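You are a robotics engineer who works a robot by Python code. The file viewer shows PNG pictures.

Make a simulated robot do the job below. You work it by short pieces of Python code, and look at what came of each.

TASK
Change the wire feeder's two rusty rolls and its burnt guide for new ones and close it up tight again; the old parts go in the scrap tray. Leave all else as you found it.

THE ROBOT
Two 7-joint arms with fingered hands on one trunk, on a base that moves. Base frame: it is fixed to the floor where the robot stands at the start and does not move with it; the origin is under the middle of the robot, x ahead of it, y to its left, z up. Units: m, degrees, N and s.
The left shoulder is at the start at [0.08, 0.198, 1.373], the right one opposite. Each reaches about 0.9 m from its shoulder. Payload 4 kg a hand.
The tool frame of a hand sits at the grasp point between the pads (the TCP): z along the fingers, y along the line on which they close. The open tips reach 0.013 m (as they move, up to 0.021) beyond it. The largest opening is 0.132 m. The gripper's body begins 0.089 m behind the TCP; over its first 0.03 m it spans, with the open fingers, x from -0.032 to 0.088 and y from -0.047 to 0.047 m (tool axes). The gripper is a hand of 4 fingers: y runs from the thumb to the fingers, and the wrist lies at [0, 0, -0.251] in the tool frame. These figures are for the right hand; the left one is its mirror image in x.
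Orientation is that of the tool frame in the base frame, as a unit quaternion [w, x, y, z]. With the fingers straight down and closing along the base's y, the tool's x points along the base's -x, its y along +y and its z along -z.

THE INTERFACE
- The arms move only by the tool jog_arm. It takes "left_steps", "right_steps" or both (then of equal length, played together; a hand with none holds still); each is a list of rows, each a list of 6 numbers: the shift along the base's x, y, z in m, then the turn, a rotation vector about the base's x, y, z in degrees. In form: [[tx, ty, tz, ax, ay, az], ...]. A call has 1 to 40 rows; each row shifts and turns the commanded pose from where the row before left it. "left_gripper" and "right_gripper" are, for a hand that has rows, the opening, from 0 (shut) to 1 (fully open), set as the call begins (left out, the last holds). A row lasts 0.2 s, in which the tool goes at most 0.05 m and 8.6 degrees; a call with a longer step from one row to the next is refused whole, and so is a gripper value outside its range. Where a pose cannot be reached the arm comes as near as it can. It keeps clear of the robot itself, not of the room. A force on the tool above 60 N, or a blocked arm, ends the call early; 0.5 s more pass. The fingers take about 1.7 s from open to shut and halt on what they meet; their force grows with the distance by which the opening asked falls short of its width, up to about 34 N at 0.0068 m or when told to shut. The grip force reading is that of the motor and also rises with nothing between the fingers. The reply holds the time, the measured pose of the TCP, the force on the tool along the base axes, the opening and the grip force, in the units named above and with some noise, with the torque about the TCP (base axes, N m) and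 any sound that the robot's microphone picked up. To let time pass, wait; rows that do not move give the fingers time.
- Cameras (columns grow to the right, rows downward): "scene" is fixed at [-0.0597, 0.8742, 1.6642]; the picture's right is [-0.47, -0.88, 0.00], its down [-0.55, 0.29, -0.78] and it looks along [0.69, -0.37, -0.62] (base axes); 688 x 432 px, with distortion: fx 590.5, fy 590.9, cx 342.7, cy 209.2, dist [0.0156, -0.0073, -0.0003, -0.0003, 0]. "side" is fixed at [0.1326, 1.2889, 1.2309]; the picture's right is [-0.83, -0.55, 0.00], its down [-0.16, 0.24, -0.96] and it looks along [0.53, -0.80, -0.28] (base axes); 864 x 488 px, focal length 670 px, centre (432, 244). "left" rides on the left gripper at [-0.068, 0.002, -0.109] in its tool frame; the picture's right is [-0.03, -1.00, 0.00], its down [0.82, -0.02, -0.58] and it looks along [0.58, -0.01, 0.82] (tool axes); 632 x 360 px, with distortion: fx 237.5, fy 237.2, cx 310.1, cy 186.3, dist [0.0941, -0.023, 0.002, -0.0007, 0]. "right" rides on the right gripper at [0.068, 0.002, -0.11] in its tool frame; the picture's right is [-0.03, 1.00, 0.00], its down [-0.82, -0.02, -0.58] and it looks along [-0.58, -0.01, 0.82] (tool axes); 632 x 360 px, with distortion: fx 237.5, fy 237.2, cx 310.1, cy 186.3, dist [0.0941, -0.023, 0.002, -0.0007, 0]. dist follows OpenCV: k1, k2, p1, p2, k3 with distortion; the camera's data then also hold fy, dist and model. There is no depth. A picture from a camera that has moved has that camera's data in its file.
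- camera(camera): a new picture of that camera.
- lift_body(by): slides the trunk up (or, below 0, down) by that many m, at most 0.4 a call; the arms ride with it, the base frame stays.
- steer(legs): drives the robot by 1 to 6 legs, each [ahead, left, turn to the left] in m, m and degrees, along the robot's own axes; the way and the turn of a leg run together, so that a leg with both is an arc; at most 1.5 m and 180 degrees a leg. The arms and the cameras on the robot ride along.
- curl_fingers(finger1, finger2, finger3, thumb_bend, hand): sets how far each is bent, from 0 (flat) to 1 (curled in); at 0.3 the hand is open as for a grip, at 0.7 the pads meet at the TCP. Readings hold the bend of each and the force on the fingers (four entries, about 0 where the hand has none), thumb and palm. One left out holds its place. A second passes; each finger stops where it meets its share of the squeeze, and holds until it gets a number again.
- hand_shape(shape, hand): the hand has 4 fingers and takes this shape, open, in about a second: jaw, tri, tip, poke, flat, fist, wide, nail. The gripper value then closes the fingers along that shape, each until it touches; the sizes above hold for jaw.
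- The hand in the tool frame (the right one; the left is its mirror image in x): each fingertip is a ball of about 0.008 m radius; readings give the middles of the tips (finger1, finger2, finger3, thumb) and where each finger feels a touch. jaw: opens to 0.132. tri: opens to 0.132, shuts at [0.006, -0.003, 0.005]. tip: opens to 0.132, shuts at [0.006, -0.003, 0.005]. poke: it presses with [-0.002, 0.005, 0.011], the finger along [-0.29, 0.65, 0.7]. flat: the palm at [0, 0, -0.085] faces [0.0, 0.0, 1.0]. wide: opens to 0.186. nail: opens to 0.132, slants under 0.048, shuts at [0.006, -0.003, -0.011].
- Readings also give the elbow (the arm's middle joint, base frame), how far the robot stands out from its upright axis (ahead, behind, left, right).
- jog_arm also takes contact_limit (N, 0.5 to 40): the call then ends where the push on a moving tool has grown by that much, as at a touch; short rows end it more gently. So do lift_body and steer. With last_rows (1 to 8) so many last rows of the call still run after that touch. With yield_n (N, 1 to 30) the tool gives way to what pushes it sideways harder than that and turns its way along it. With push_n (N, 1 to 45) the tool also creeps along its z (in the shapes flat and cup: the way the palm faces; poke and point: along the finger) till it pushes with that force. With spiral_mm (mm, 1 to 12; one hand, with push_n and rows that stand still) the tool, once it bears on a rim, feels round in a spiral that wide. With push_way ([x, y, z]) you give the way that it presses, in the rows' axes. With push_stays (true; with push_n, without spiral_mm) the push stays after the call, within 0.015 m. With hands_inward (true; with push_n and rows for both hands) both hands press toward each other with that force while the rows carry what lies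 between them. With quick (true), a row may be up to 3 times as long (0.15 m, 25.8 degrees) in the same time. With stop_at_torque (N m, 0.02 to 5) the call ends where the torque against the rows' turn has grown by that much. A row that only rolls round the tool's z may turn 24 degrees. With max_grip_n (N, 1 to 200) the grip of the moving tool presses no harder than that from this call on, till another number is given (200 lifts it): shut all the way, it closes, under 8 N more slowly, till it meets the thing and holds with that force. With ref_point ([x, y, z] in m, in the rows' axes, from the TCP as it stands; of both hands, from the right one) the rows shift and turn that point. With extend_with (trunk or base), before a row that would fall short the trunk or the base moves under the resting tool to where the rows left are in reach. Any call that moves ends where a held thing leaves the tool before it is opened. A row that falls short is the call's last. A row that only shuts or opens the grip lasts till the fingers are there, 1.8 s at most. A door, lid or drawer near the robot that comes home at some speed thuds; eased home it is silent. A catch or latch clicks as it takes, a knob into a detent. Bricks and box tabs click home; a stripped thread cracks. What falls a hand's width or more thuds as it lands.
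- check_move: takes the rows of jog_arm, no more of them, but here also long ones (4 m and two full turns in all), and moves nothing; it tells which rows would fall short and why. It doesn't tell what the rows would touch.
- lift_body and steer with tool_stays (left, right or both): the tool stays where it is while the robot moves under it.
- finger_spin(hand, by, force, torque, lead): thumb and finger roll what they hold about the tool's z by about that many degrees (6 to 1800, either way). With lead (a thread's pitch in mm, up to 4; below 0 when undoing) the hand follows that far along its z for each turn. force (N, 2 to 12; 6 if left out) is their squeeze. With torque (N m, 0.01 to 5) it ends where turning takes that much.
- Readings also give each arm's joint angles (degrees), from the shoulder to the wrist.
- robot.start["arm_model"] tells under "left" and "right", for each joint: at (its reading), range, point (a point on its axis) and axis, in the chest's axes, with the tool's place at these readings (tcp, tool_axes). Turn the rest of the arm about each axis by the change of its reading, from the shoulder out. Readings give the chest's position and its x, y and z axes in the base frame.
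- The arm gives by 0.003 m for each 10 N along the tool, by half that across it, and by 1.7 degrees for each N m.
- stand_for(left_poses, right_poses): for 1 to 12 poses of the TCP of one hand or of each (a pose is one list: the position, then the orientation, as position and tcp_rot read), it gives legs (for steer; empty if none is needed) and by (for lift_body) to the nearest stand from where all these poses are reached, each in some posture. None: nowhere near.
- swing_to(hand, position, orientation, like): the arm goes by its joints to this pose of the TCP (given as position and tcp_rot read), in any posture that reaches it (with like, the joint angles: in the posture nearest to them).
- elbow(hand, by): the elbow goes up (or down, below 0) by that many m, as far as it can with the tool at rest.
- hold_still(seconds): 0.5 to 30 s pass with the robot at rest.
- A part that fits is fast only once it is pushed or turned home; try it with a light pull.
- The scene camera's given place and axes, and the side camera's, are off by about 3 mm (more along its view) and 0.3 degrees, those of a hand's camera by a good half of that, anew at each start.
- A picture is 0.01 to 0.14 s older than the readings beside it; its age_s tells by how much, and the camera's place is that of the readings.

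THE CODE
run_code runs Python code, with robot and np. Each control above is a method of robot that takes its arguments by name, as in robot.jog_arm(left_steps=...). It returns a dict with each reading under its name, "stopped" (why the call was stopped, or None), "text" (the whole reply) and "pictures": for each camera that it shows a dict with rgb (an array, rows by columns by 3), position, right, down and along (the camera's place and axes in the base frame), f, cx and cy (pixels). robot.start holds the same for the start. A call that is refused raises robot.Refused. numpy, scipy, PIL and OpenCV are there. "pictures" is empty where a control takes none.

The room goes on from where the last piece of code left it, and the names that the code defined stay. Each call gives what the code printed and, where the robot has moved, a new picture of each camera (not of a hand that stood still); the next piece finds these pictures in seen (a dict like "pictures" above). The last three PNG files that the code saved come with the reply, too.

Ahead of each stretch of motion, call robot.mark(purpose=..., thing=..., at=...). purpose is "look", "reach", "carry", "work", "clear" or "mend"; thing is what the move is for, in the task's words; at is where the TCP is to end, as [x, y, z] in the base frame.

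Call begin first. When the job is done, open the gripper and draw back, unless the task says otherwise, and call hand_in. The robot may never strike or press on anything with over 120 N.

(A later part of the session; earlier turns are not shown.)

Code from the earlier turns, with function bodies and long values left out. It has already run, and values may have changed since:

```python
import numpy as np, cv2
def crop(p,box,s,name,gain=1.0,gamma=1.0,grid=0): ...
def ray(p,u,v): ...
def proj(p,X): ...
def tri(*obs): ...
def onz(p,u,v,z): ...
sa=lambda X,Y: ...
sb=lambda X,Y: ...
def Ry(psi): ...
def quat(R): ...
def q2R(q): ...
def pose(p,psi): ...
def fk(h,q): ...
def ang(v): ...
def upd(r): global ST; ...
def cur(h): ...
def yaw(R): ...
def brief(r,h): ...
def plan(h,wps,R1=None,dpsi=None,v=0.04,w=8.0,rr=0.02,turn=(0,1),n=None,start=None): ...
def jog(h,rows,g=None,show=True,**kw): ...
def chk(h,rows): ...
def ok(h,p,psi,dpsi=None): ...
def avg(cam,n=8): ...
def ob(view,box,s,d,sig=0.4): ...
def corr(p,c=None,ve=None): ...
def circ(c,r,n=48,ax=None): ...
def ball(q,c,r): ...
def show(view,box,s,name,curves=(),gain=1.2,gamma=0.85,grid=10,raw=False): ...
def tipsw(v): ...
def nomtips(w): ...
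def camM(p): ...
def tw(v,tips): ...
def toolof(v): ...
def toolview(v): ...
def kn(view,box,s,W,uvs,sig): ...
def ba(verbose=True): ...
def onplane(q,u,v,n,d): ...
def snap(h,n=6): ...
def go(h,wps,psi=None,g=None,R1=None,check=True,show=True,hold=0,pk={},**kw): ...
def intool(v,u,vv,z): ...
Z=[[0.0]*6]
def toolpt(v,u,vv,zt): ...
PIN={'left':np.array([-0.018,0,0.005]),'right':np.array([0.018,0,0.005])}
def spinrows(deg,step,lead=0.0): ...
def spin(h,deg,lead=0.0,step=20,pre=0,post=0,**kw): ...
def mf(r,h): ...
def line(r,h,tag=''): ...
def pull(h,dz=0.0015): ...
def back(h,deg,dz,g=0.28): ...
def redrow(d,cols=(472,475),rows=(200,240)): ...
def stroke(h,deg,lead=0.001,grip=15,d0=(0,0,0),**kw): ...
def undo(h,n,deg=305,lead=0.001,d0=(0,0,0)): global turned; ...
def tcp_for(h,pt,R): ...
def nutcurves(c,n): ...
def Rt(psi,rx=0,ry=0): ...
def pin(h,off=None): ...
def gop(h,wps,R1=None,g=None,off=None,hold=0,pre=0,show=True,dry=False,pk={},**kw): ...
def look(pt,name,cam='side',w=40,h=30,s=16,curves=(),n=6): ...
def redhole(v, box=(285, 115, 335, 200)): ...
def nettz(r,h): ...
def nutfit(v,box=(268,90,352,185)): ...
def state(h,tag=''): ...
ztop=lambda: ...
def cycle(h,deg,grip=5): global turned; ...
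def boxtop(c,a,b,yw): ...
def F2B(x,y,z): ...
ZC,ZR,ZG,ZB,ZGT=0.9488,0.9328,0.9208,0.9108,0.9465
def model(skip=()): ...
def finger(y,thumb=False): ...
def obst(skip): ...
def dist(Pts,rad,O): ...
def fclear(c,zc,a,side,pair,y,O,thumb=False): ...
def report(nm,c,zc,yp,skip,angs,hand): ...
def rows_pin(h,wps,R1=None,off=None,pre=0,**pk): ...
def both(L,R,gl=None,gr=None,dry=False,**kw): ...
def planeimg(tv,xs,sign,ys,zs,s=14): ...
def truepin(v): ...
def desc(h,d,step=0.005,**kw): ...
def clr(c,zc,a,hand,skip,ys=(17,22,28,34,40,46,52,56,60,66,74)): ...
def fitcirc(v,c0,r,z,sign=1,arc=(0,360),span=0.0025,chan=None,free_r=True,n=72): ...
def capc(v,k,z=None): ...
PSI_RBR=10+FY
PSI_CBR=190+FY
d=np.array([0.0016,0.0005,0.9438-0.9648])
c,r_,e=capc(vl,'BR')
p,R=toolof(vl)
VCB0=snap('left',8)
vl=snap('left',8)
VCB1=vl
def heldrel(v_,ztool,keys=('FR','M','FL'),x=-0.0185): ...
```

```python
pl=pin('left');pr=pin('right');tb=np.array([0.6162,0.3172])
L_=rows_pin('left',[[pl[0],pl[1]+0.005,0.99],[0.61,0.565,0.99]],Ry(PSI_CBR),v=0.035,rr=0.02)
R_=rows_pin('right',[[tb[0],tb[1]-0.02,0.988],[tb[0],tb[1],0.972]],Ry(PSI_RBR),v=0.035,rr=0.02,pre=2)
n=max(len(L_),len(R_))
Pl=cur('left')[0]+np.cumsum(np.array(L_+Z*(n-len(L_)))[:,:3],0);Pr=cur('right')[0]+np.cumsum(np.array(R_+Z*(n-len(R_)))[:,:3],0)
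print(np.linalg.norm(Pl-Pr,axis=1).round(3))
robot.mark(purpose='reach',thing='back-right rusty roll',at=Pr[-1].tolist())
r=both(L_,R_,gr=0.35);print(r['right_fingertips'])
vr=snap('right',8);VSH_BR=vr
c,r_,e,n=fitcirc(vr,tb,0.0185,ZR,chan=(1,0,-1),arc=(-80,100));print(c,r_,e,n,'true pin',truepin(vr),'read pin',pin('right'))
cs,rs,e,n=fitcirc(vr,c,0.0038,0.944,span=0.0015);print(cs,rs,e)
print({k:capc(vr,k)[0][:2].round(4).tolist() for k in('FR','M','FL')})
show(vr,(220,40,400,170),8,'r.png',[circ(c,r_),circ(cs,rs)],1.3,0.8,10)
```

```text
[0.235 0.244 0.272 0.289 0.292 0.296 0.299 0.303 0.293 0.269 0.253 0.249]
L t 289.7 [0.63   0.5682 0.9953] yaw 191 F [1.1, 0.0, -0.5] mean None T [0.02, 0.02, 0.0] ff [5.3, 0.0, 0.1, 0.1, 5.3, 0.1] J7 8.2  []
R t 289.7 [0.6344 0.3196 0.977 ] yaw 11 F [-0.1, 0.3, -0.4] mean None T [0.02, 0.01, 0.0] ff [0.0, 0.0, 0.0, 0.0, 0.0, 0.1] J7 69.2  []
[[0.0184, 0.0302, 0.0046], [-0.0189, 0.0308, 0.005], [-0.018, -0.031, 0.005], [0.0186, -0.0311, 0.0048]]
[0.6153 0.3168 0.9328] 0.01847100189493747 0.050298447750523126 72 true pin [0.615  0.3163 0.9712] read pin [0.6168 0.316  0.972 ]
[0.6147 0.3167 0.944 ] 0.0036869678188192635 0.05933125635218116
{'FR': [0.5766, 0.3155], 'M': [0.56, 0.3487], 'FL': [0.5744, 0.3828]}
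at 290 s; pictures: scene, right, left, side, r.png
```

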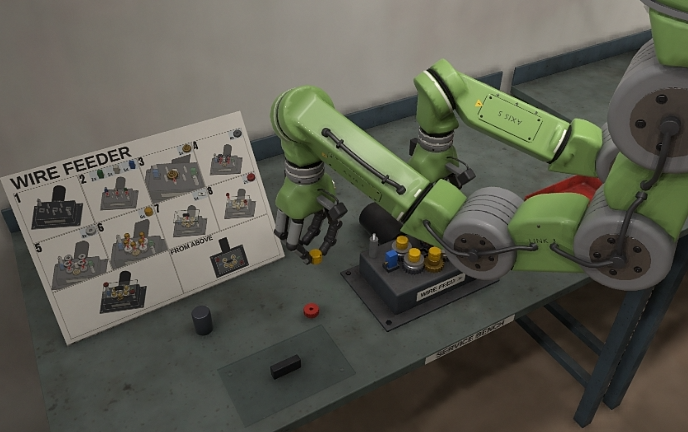

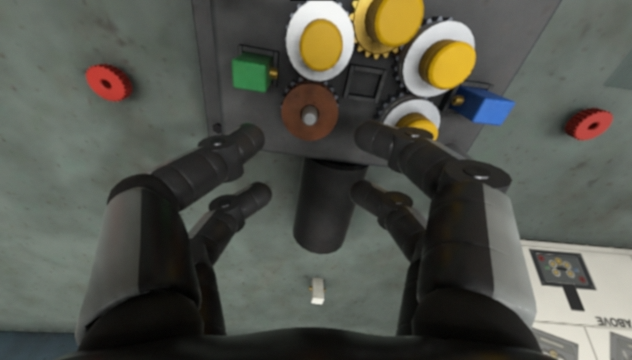

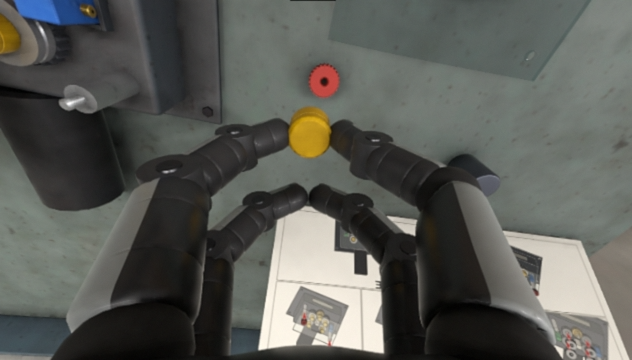

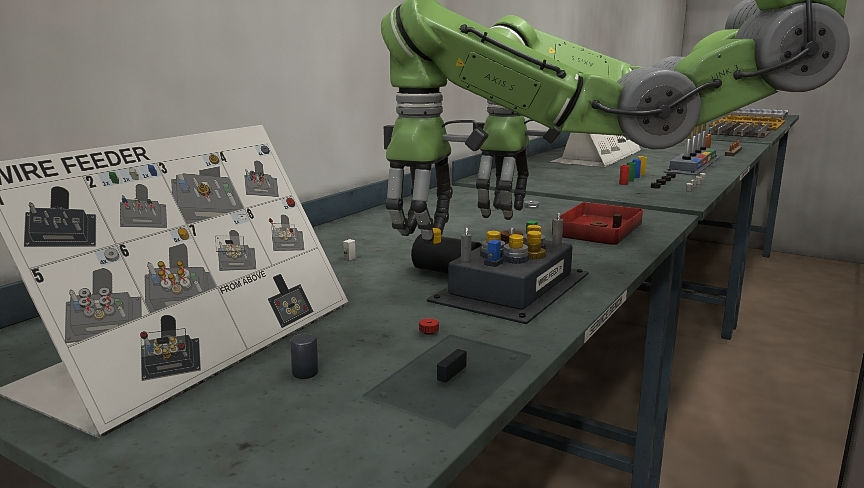

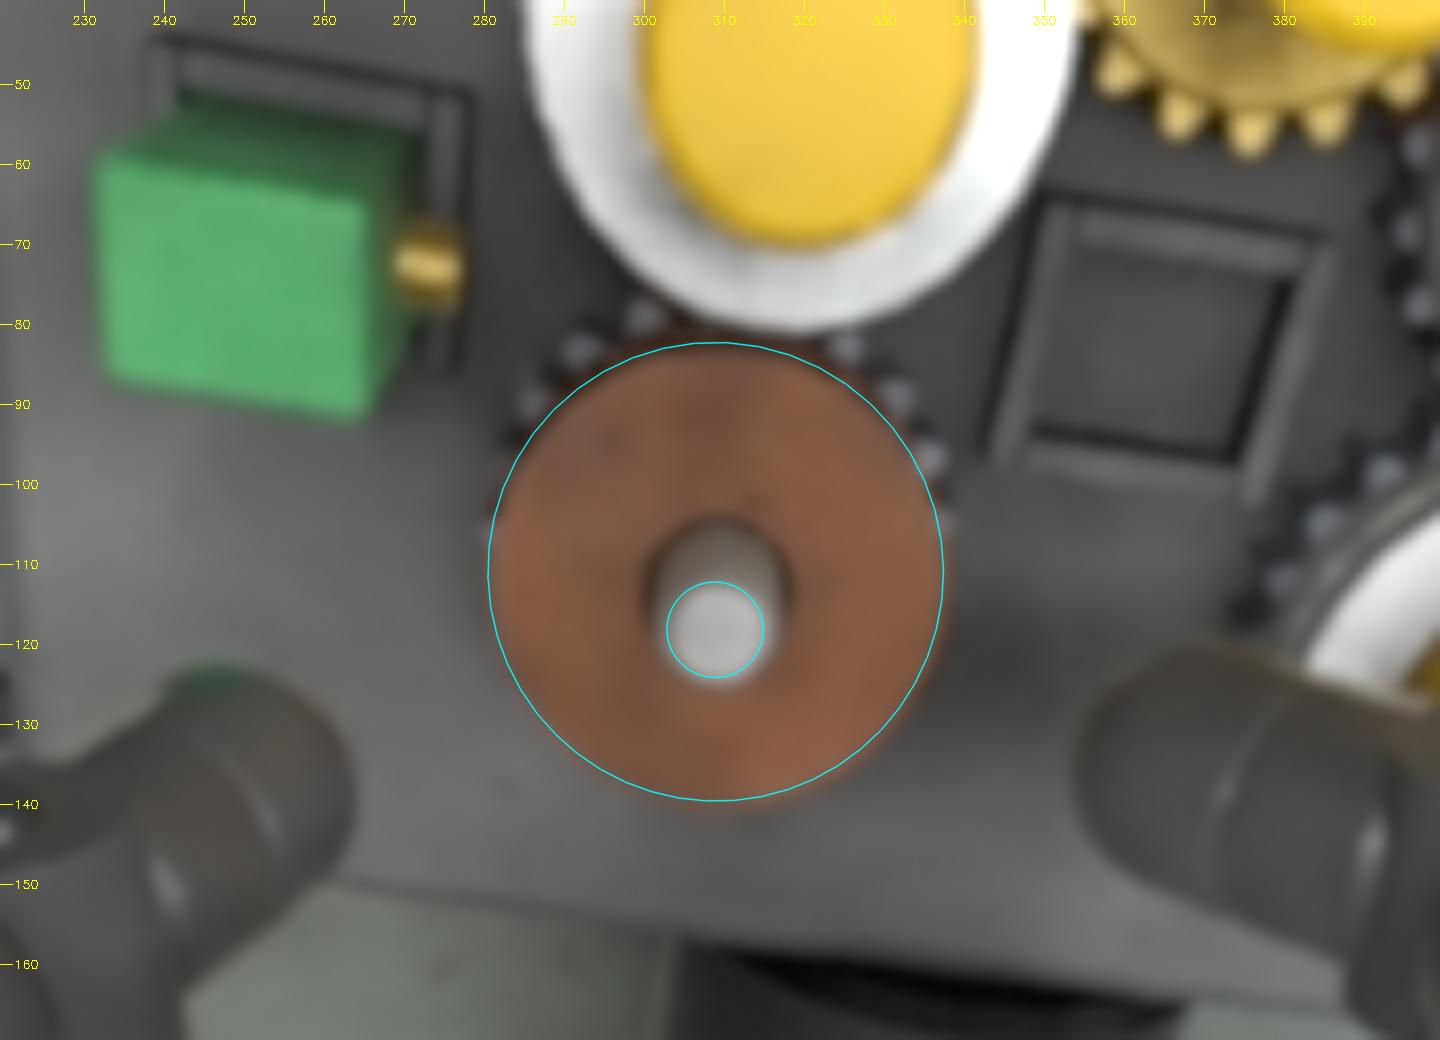

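```python
tp=truepin(vr);d=np.array([0.6153,0.3168,0.9293])-tp;print(d)
r=desc('right',d,contact_limit=3,show=False);line(r,'right')
vr=snap('right',6)
c,r_,e,n=fitcirc(vr,tb,0.0185,ZR,chan=(1,0,-1),arc=(-80,100));p,R=toolof(vr);ct=R.T@(c-p);print(c,r_,e,ct)
assert r['stopped'] is None and abs(ct[0]-0.018)<0.0012 and abs(ct[1])<0.0015
r=jog('right',Z,g=0.16,max_grip_n=4)
vr=snap('right',4);show(vr,(220,70,400,200),8,'r.png',[],1.4,0.8,10)
```

```text
[ 0.0003  0.0005 -0.0419]
 t 292.0 [0.6336 0.3211 0.9355] yaw 11 F [-0.3, 0.7, 0.4] mean None T [-0.01, 0.0, 0.02] ff [0.0, 0.1, 0.1, 0.0, 0.0, 0.1] J7 76.8  []
[0.6164 0.3172 0.9328] 0.018797358050102658 0.09780831462516577 [0.0185 0.0005 0.0035]
right t 293.1 p [0.6336 0.3212 0.936 ] yaw 11.5 z [-0.002 -0.    -1.   ] F [0.7, -1.0, -0.1] T [-0.03, -0.02, 0.0] w 0.0285 gf 4.4 stop None
   ff [4.5, 0.1, 0.1, 0.0, 4.5, 0.0] tips [[0.0176, 0.0246, 0.0057], [-0.0182, 0.0158, 0.004], [-0.0181, -0.0162, 0.0036], [0.0178, -0.0243, 0.005]] J [-43.8, 36.8, 4.3, 61.2, 134.4, 127.9, 76.7]
   > left_mean force: [0.03, 0.05, 0.35]
   > left_touch: [[-0.0183, 0.0109, 0.0075], -, -, [-0.0185, -0.01, 0.0064]]
   > right_mean force: [-0.08, -0.22, 0.13]
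   > right_touch: [[0.0195, 0.0191, 0.0051], -, -, [0.0181, -0.0172, 0.0045]]
   > right joints allow a turn about the tool's z of: [90.0, -250.0]
at 293 s; pictures: scene, right, side, r.png
```

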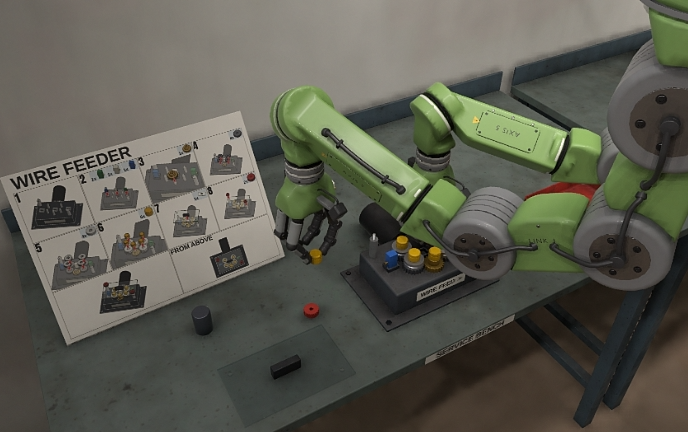

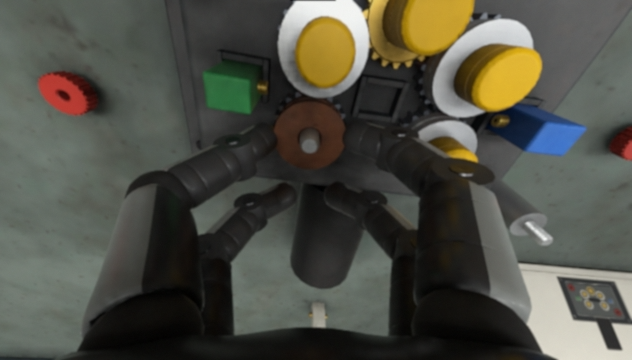

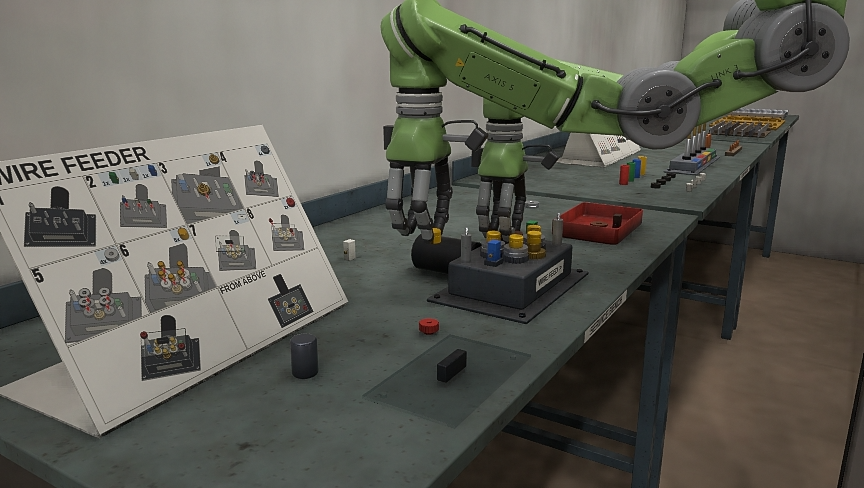

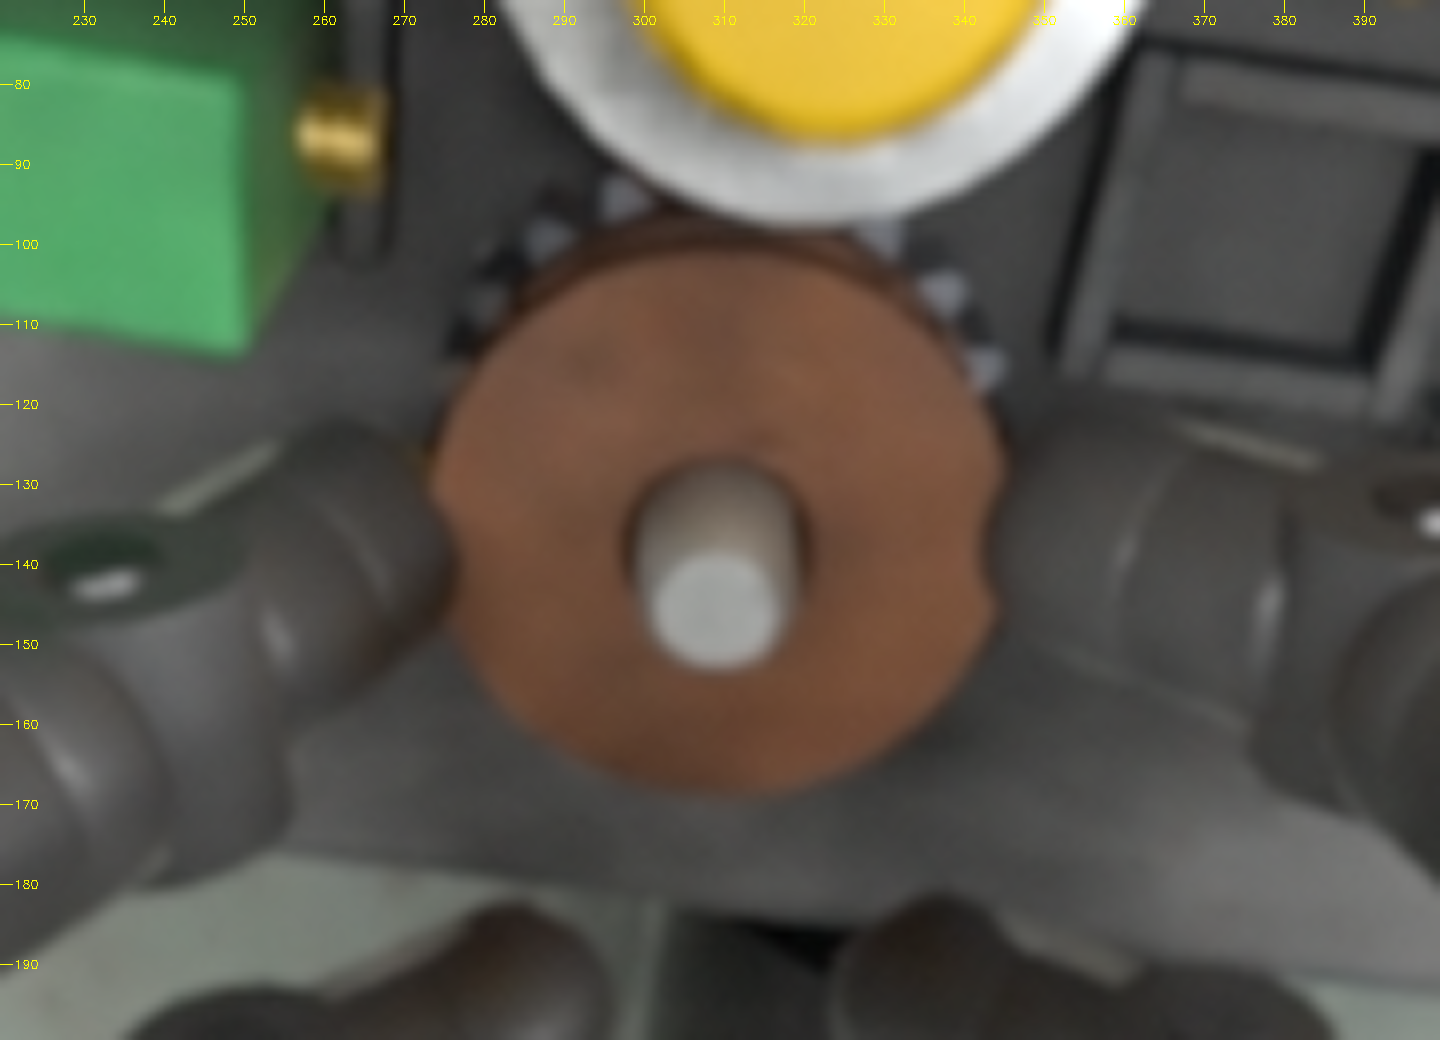

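```python
TC=np.array([0.605,-0.072]);TY=np.radians(3.7)
def trayclr(x,y,psi,zp=0.866):
    e=np.array([np.cos(np.radians(psi)),np.sin(np.radians(psi))]);n=np.array([-e[1],e[0]]);best=1e9
    pts=[];rad=[]
    for pair in(0,1):
        for s in(1,-1):
            for yy in((24,31) if pair==0 else (16,31)):
                P_,rd=finger(yy);pts.append(np.c_[np.array([x,y])*1e3+36*pair*e+np.outer(P_[:,0]*s,n),zp*1e3-(P_[:,1]-5)]);rad.append(rd+0.5)
    P_=np.vstack(pts);rd=np.concatenate(rad)
    Q=(P_[:,:2]-TC*1e3)@np.array([[np.cos(TY),-np.sin(TY)],[np.sin(TY),np.cos(TY)]])
    dw=np.minimum(61-abs(Q[:,0]),91-abs(Q[:,1]));dz=np.maximum(P_[:,2]-888,0)
    best=(np.where(dz>0,np.hypot(np.maximum(dw,0),dz),dw)-rd).min()
    best=min(best,dist(P_,rd,[('r','c',603,-69,18.5,850,867),('g','b',563,-72,(7,12),850,890)])[0])
    q=(np.array([x,y])-TC)*1e3@np.array([[np.cos(TY),-np.sin(TY)],[np.sin(TY),np.cos(TY)]])
    return min(best,61-abs(q[0])-18.5,91-abs(q[1])-18.5,np.hypot(x*1e3-603,y*1e3+69)-37,np.hypot(x*1e3-563,y*1e3+72)-31)
for psi in(-90,-75,-60,-45,-30,-15,0,15,30,45,60,75,90):
    b=max((trayclr(x,y,psi),x,y) for x in np.arange(0.56,0.66,0.004) for y in np.arange(-0.15,0.01,0.004));print(psi,np.round(b,3))
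def chk(h,pt,R1,off=None,via=()):
    rows=rows_pin(h,list(via)+[pt],R1,off,v=0.045)
    return robot.check_move(**{h+'_steps':rows})['text']
for psi in(11,-15,-45,-70):
    print(psi,chk('right',[0.8215,-0.194,0.861],Ry(psi),via=[[0.615,0.317,0.99],[0.6,-0.05,0.93],[0.82,-0.19,0.90]]))
```

```text
-90 [ 4.304  0.608 -0.11 ]
-75 [ 1.9    0.596 -0.002]
-60 [-3.266  0.596 -0.102]
-45 [-4.7    0.6   -0.102]
-30 [-5.662  0.608 -0.102]
-15 [-5.459  0.616 -0.102]
0 [-4.3    0.624 -0.106]
15 [-5.3    0.616 -0.038]
30 [-5.     0.612 -0.118]
45 [-6.2    0.58  -0.126]
60 [-4.684  0.6   -0.134]
75 [-1.551  0.608 -0.138]
90 [ 4.981  0.608 -0.138]
11 right hand would fall short: row 17, 18, 19 (row 17: the arm is stretched; short by 0.008 m and 0.0 degrees; the last pose is in reach with the trunk moved by -0.1 m; with extend_with the robot looks for a place from which the rows are in reach)
right fingertips at the last pose, as now bent (base frame): [[0.818, -0.17, 0.861], [0.855, -0.172, 0.862], [0.861, -0.204, 0.862], [0.827, -0.218, 0.861]]
-15 right hand would fall short: row 17, 18, 19 (row 17: the arm is stretched; short by 0.009 m and 0.0 degrees; the last pose is in reach with the trunk moved by -0.1 m; with extend_with the robot looks for a place from which the rows are in reach)
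right fingertips at the last pose, as now bent (base frame): [[0.829, -0.171, 0.861], [0.861, -0.189, 0.862], [0.853, -0.22, 0.862], [0.816, -0.218, 0.861]]
-45 right hand would fall short: row 17, 18, 19 (row 17: the arm is stretched; short by 0.007 m and 1.0 degrees; the last pose is in reach with the trunk moved by -0.1 m; with extend_with the robot looks for a place from which the rows are in reach)
right fingertips at the last pose, as now bent (base frame): [[0.84, -0.177, 0.861], [0.859, -0.208, 0.862], [0.836, -0.231, 0.862], [0.805, -0.211, 0.861]]
-70 right hand would fall short: row 18 (row 18: the arm is stretched; short by 0.024 m and 3.0 degrees; the last pose is in reach with the trunk moved by -0.1 m; with extend_with the robot looks for a place from which the rows are in reach)
right fingertips at the last pose, as now bent (base frame): [[0.845, -0.186, 0.861], [0.849, -0.223, 0.862], [0.819, -0.234, 0.862], [0.799, -0.203, 0.861]]
at 293 s; pictures: scene, side
```

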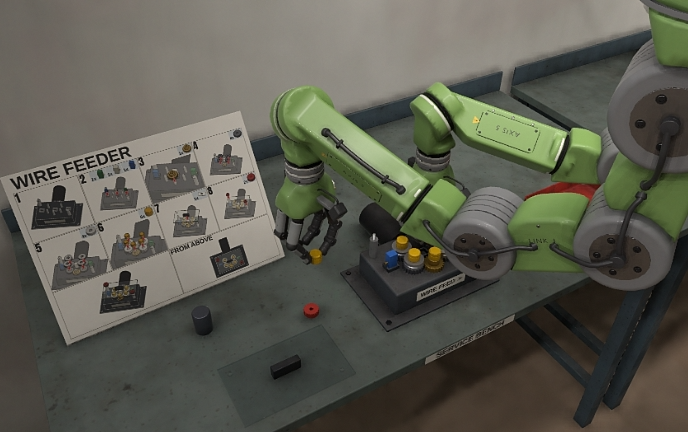

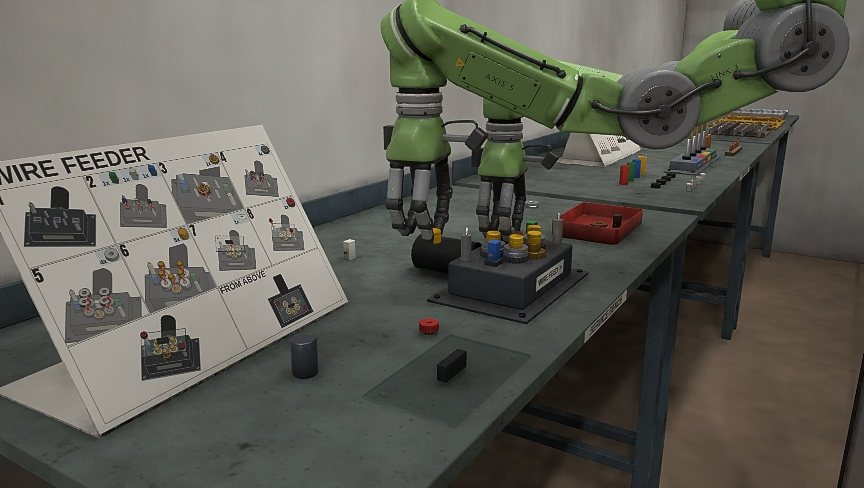

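```python
for psi,ry in((11,-6),(11,-9),(-13,-6),(-13,-8),(0,-8)):
    print(psi,ry,Rt(psi,0,ry)[:,2].round(2),chk('right',[0.8215,-0.194,0.861],Rt(psi,0,ry),via=[[0.615,0.317,0.99],[0.6,-0.05,0.93],[0.82,-0.19,0.89]])[:150])
robot.mark(purpose='carry',thing='back-right rusty roll',at=[0.608,-0.130,0.871])
r=jog('right',[[0,0,0.002,0,0,0],[0,0,0.004,0,0,0]]+[[0,0,0.005,0,0,0]]*5,contact_limit=4)
vr=snap('right',6);VRBR1=vr;show(vr,(220,70,400,200),8,'r.png',[],1.4,0.8,10)
```

```text
11 -6 [ 0.1   0.02 -0.99] right hand would fall short: row 19 (row 19: the arm is stretched; short by 0.006 m and 0.0 degrees; the last pose is in reach with the trunk moved by
11 -9 [ 0.15  0.03 -0.99] every row is in reach
right fingertips at the last pose, as now bent (base frame): [[0.817, -0.17, 0.86], [0.854, -0.172, 0.867], [0.86, -0.204, 0.867
-13 -6 [ 0.1  -0.02 -0.99] every row is in reach
right fingertips at the last pose, as now bent (base frame): [[0.828, -0.17, 0.86], [0.86, -0.187, 0.865], [0.853, -0.218, 0.865
-13 -8 [ 0.14 -0.03 -0.99] every row is in reach
right fingertips at the last pose, as now bent (base frame): [[0.828, -0.17, 0.861], [0.86, -0.187, 0.867], [0.853, -0.218, 0.86
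0 -8 [ 0.14  0.   -0.99] every row is in reach
right fingertips at the last pose, as now bent (base frame): [[0.822, -0.169, 0.861], [0.858, -0.178, 0.867], [0.858, -0.21, 0.8
right t 294.9 p [0.6349 0.3204 0.9662] yaw 11.5 z [-0.     0.002 -1.   ] F [0.0, -0.2, -0.3] T [0.02, -0.01, -0.02] w 0.0279 gf 3.8 stop None
   ff [4.5, 0.1, 0.0, 0.0, 4.5, 0.1] tips [[0.0176, 0.0246, 0.0057], [-0.0186, 0.0148, 0.0043], [-0.0177, -0.0154, 0.0041], [0.0178, -0.0243, 0.005]] J [-43.8, 35.8, 8.1, 63.0, 129.1, 135.8, 71.4]
   > left_touch: [[-0.0179, 0.0109, 0.0072], -, -, [-0.0178, -0.01, 0.0073]]
   > right_touch: [[0.0184, 0.0184, 0.0047], -, -, [0.0176, -0.0179, 0.005]]
   > right joints allow a turn about the tool's z of: [100.0, -250.0]
at 295 s; pictures: scene, right, side, r.png
```

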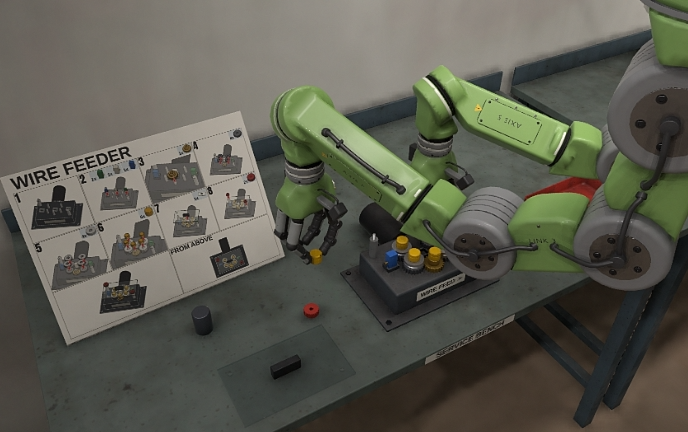

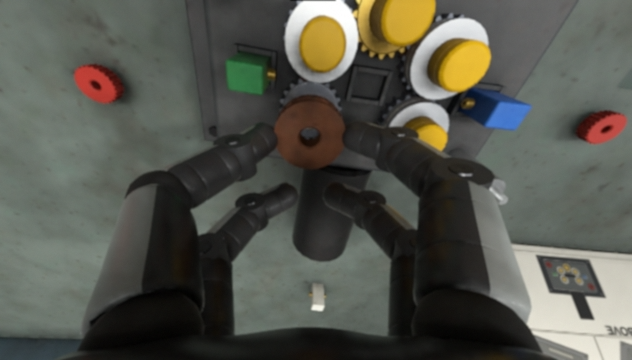

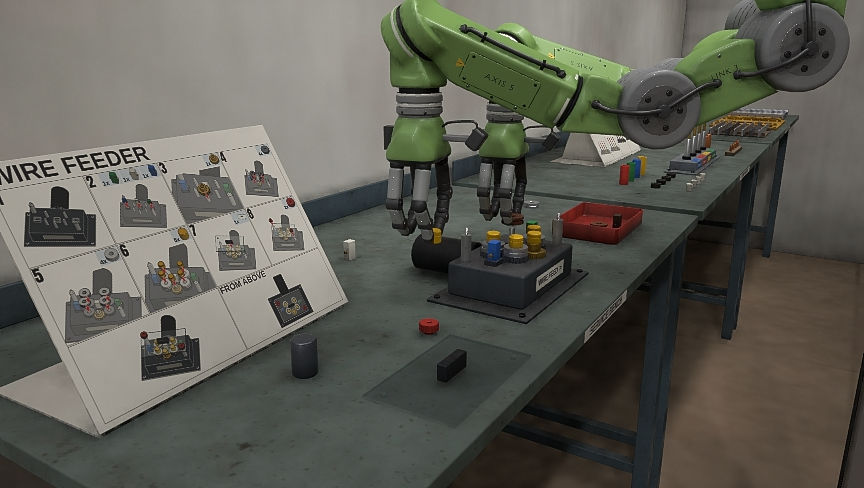

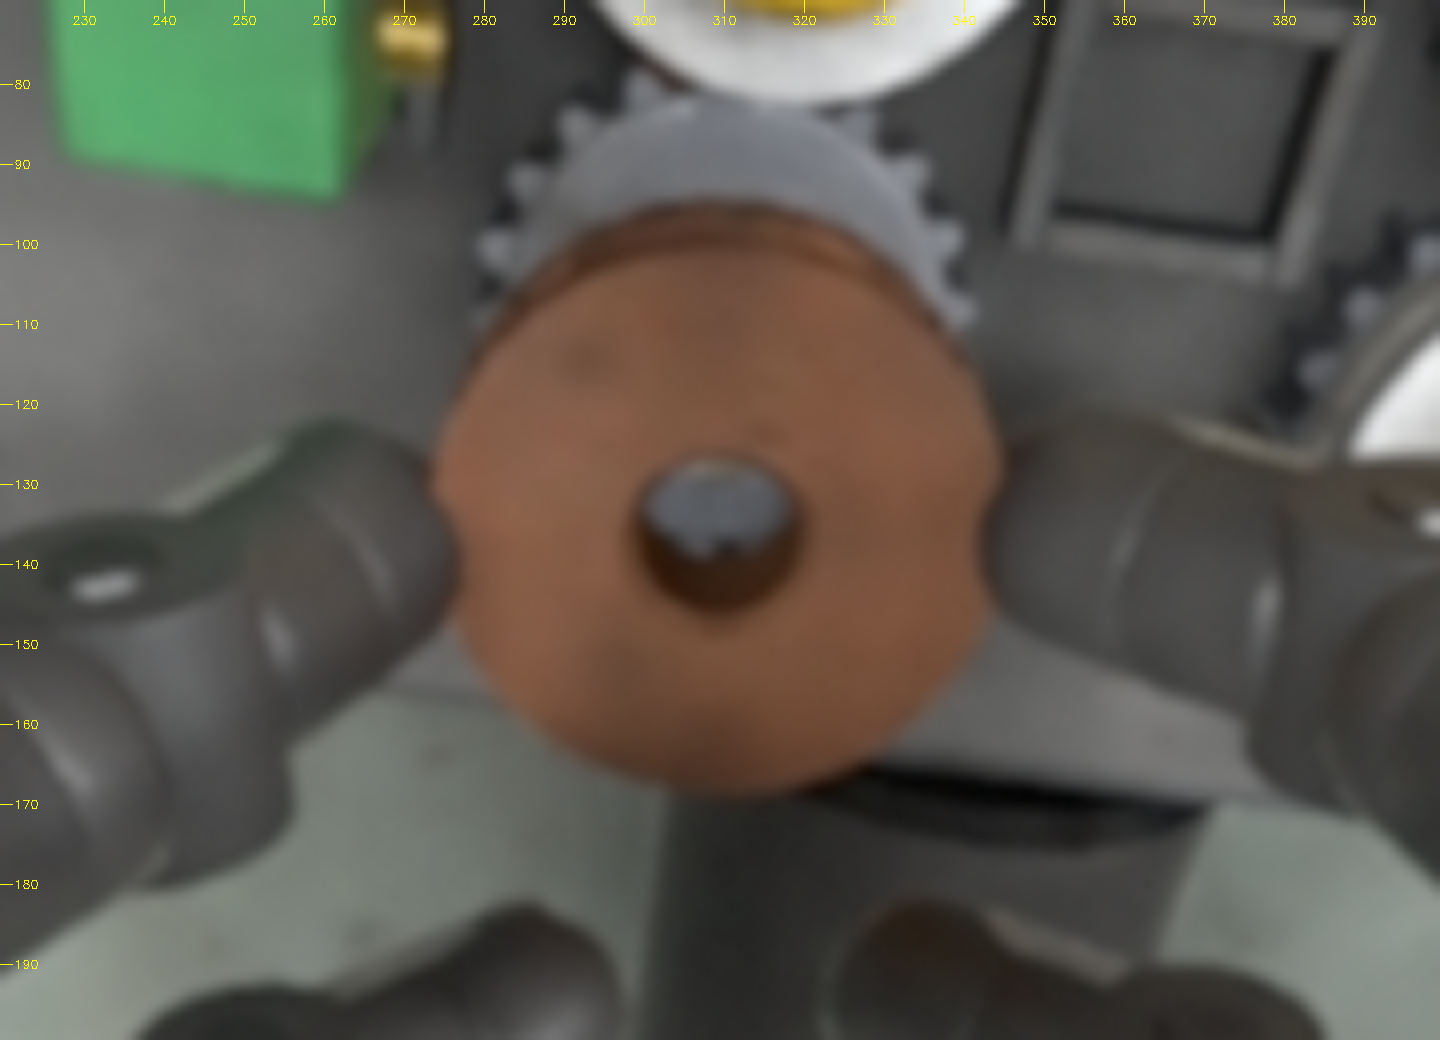

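```python
pr=pin('right')
r=gop('right',[[pr[0],pr[1]-0.003,0.985],[0.61,0.2,0.985],[0.608,-0.11,0.93],[0.608,-0.11,0.905]],Ry(-86.3),pk=dict(v=0.035,rr=0.025,turn=(0.08,0.92)))
vr=snap('right',4);VTR2=vr
def fingcurves(h,pt,R,ys=(31,)):
    cs=[]
    for x in(0.018,-0.018):
        for s in(1,-1):
            for y in ys:
                P_,rd=finger(y);tcp=np.array(pt)-R@PIN[h]
                for i in(0,7): cs.append(circ(tcp+R@[x,s*P_[i,0]*1e-3,P_[i,1]*1e-3],0.009))
    return cs
show(vr,(120,0,520,260),4,'r.png',fingcurves('right',[0.608,-0.11,0.866],Ry(-86.3))+[circ([0.608,-0.11,0.867],0.0185),circ([0.603,-0.069,0.867],0.0185)],1.3,0.8,20)
```

```text
right t 299.4 p [ 0.6083 -0.1278  0.9112] yaw 273.5 z [-0.006 -0.003 -1.   ] F [1.1, -0.2, -0.3] T [-0.07, 0.0, 0.01] w 0.0278 gf 4.4 stop None
   ff [4.4, 0.1, 0.0, 0.0, 4.4, 0.0] tips [[0.0176, 0.0246, 0.0057], [-0.0186, 0.0148, 0.0043], [-0.0177, -0.0154, 0.0041], [0.0178, -0.0243, 0.005]] J [10.8, 1.0, 13.7, 98.5, 118.3, 149.7, 104.0]
   > left_touch: [[-0.0188, 0.0102, 0.0068], -, -, [-0.0191, -0.0098, 0.0067]]
   > right_touch: [[0.0188, 0.0196, 0.0051], -, -, [0.0177, -0.0185, 0.0046]]
   > right joints allow a turn about the tool's z of: [70.0, -300.0]
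at 299 s; pictures: scene, right, side, r.png
```

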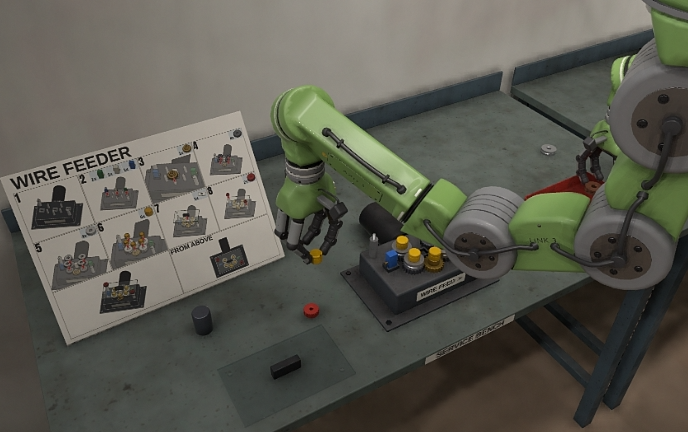

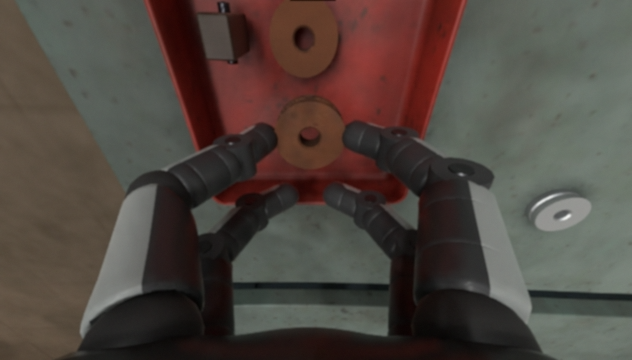

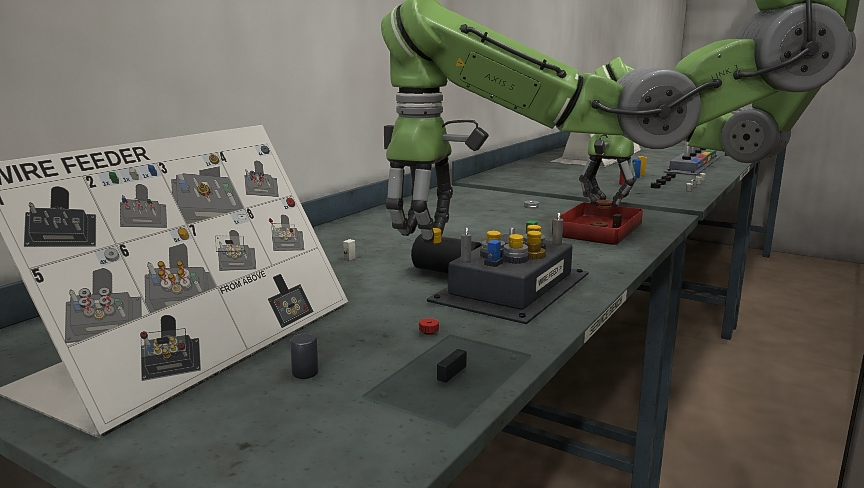

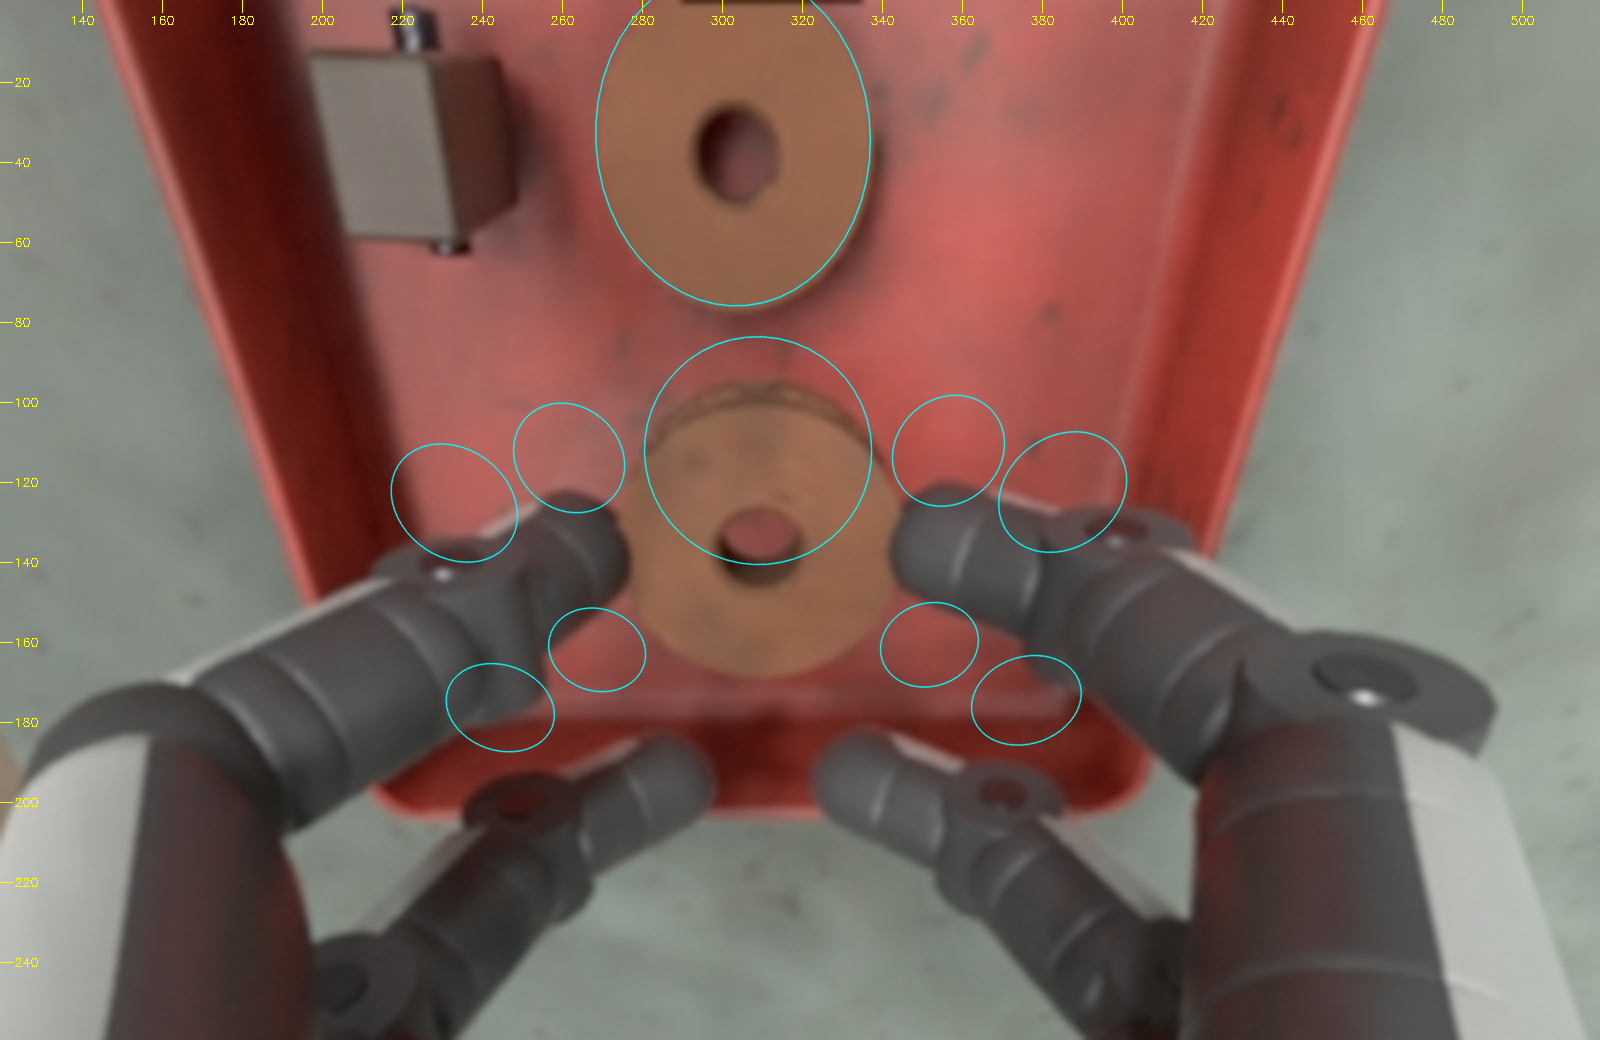

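```python
c2,r2,e,n=fitcirc(vr,onz(corr(vr),563,215,0.863),0.0185,0.863,span=0.003);print(c2,r2,e)
r=gop('right',[[0.608,-0.1108,0.8672]],Ry(-86.3),pk=dict(v=0.012),show=False);line(r,'right')
robot.mark(purpose='clear',thing='back-right rusty roll',at=cur('right')[0].tolist())
r=jog('right',Z,g=0.35,show=False);line(r,'right');print(r['right_fingertips'])
pr=pin('right');R2=Rt(-13,0,-8)
roll2=np.array([0.8215,-0.194])*0.5+c2[:2]*0.5
robot.mark(purpose='reach',thing='second new roll',at=[0.838,-0.198,0.894])
r=gop('right',[[pr[0],pr[1],0.915],[0.78,-0.18,0.915],[roll2[0],roll2[1],0.887]],R2,g=0.38,pk=dict(v=0.03,rr=0.02,turn=(0.15,0.95)))
vr=snap('right',6)
c,r_,e,n=fitcirc(vr,roll2,0.0185,0.863,span=0.004);p,R=toolof(vr);print(c,r_,e,n,'true pin',truepin(vr),'read pin',pin('right'),R.T@(c-p))
show(vr,(220,50,400,180),8,'r.png',[circ(c,r_)],1.1,0.9,10)
```

```text
[ 0.8191 -0.1886  0.863 ] 0.018496160980664606 0.09735056378942959
 t 300.8 [ 0.6089 -0.1283  0.8722] yaw 273 F [0.4, 0.5, -1.0] mean None T [0.01, 0.0, -0.01] ff [4.5, 0.0, 0.0, 0.0, 4.4, 0.1] J7 114.0  []
 t 302.0 [ 0.609  -0.1281  0.8727] yaw 273 F [-0.3, 0.1, -0.4] mean [0.0, 0.03, -0.36] T [0.01, -0.01, -0.01] ff [0.1, 0.1, 0.1, 0.1, 0.1, 0.0] J7 114.0  []
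[[0.0183, 0.0318, 0.0055], [-0.0177, 0.0294, 0.0049], [-0.018, -0.0293, 0.0043], [0.0183, -0.0301, 0.0049]]
right t 305.4 p [ 0.8376 -0.1972  0.8911] yaw 347.2 z [ 0.137 -0.031 -0.99 ] F [-0.2, 0.2, -1.5] T [-0.01, 0.02, 0.0] w 0.0511 gf 0.1 stop None
   ff [0.0, 0.1, 0.0, 0.0, 0.0, 0.0] tips [[0.0186, 0.0334, 0.0041], [-0.0176, 0.0326, 0.0048], [-0.0184, -0.033, 0.005], [0.0178, -0.0328, 0.0049]] J [13.2, 50.1, -5.2, 42.1, 152.0, 94.2, 61.2]
   > left_touch: [[-0.0193, 0.0112, 0.007], -, -, [-0.0181, -0.0102, 0.007]]
   > right joints allow a turn about the tool's z of: [110.0, -230.0]
[ 0.8179 -0.1902  0.863 ] 0.018499692093839774 0.0033335508338953185 72 true pin [ 0.82   -0.1911  0.8844] read pin [ 0.8209 -0.1934  0.8836] [0.0232 0.0004 0.0259]
at 305 s; pictures: scene, right, side, r.png
```

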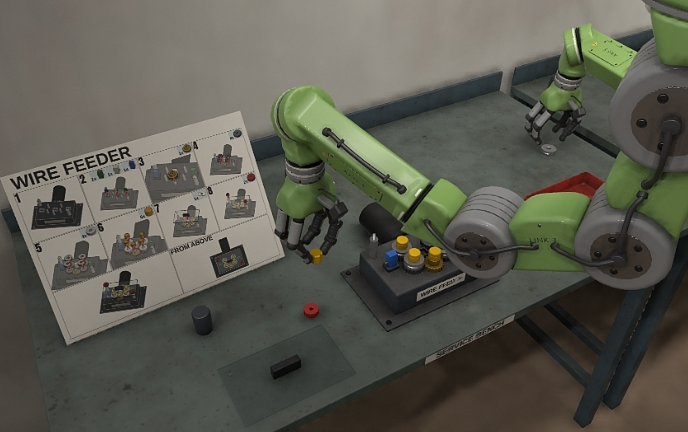

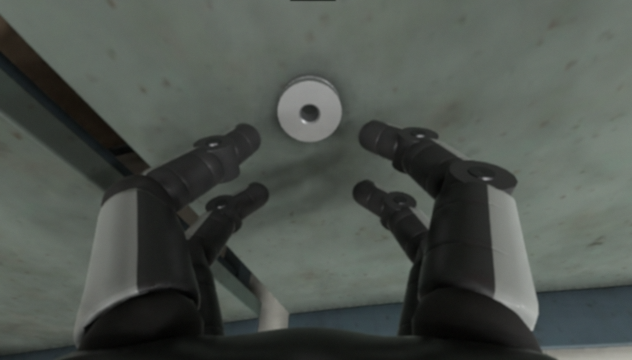

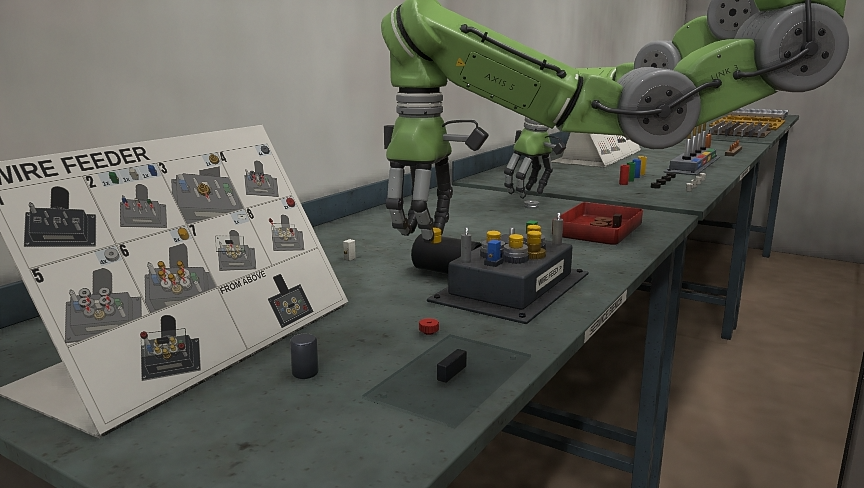

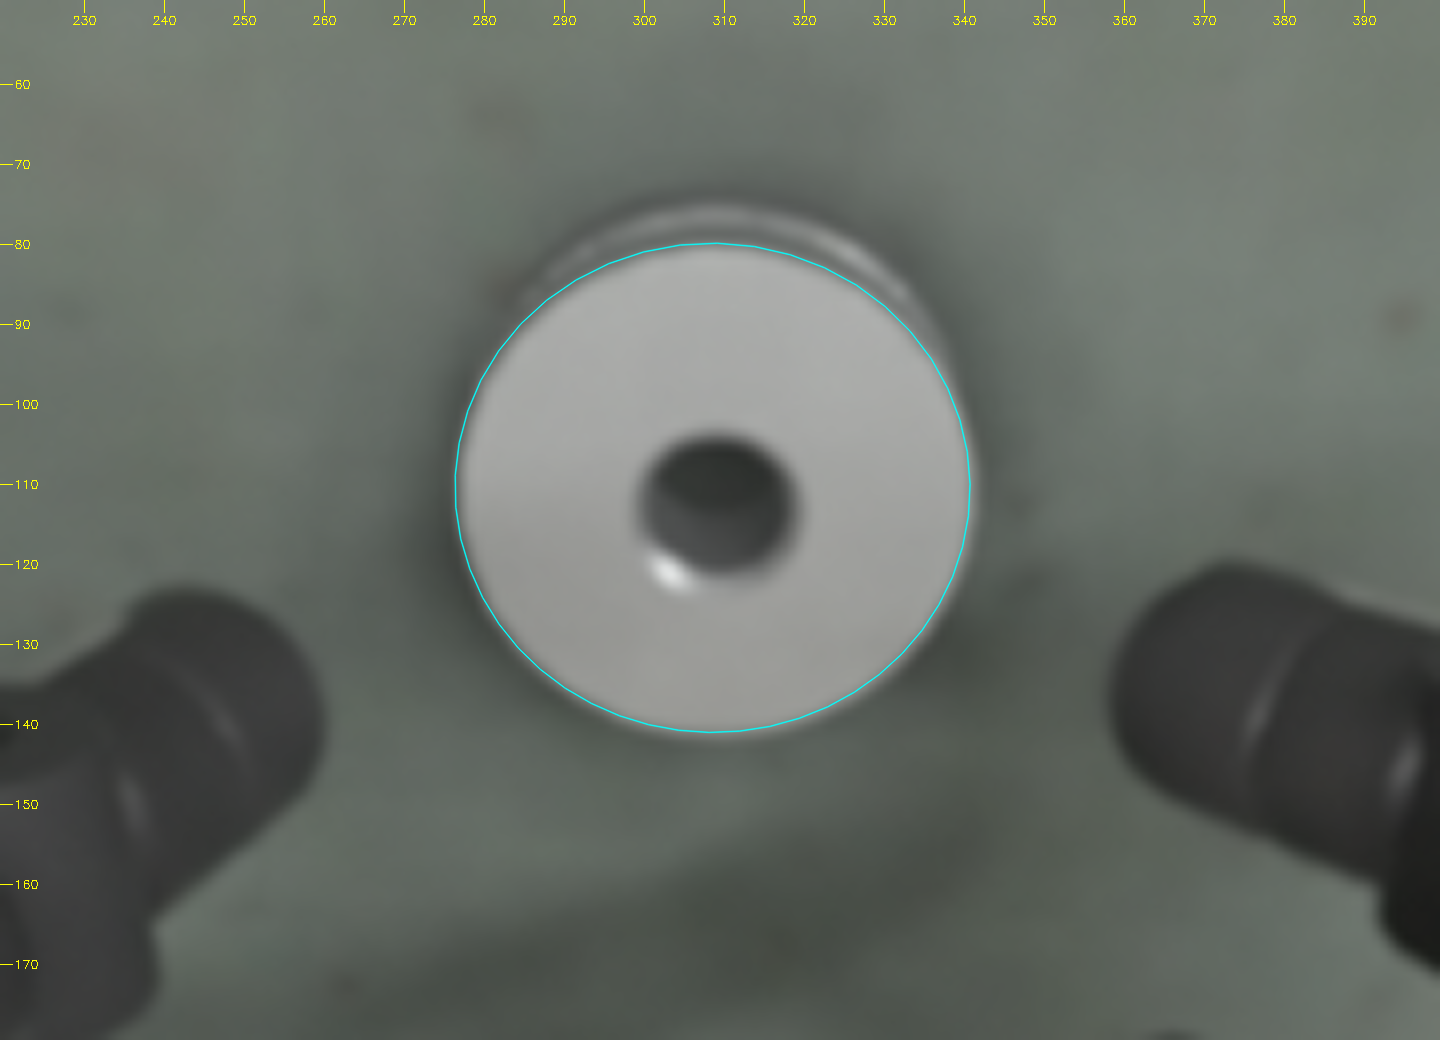

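```python
tp=truepin(vr);d=np.array([c[0],c[1],0.8603])-tp;print(d)
r=gop('right',[pin('right')+[d[0],d[1],-0.010],pin('right')+d],R2,pk=dict(v=0.007,rr=0.004),show=False);line(r,'right')
vr=snap('right',6)
c,r_,e,n=fitcirc(vr,c,0.0185,0.863,span=0.003);p,R=toolof(vr);print(c,r_,e,'true pin',truepin(vr),'read pin',pin('right'),R.T@(c-p))
ex=(c-truepin(vr))[:2];print(ex)
```

```text
[-0.0021  0.0009 -0.0241]
 t 307.4 [ 0.8362 -0.1949  0.8689] yaw 347 F [0.0, -0.2, 0.7] mean None T [0.0, 0.04, 0.0] ff [0.0, 0.0, 0.1, 0.0, 0.0, 0.0] J7 64.0  []
[ 0.8184 -0.1912  0.863 ] 0.01847465265496973 0.014549502773898021 true pin [ 0.819  -0.191   0.8612] read pin [ 0.8195 -0.1911  0.8614] [ 0.0183 -0.0003  0.0031]
[-0.0006 -0.0001]
at 307 s; pictures: scene, right, side
```

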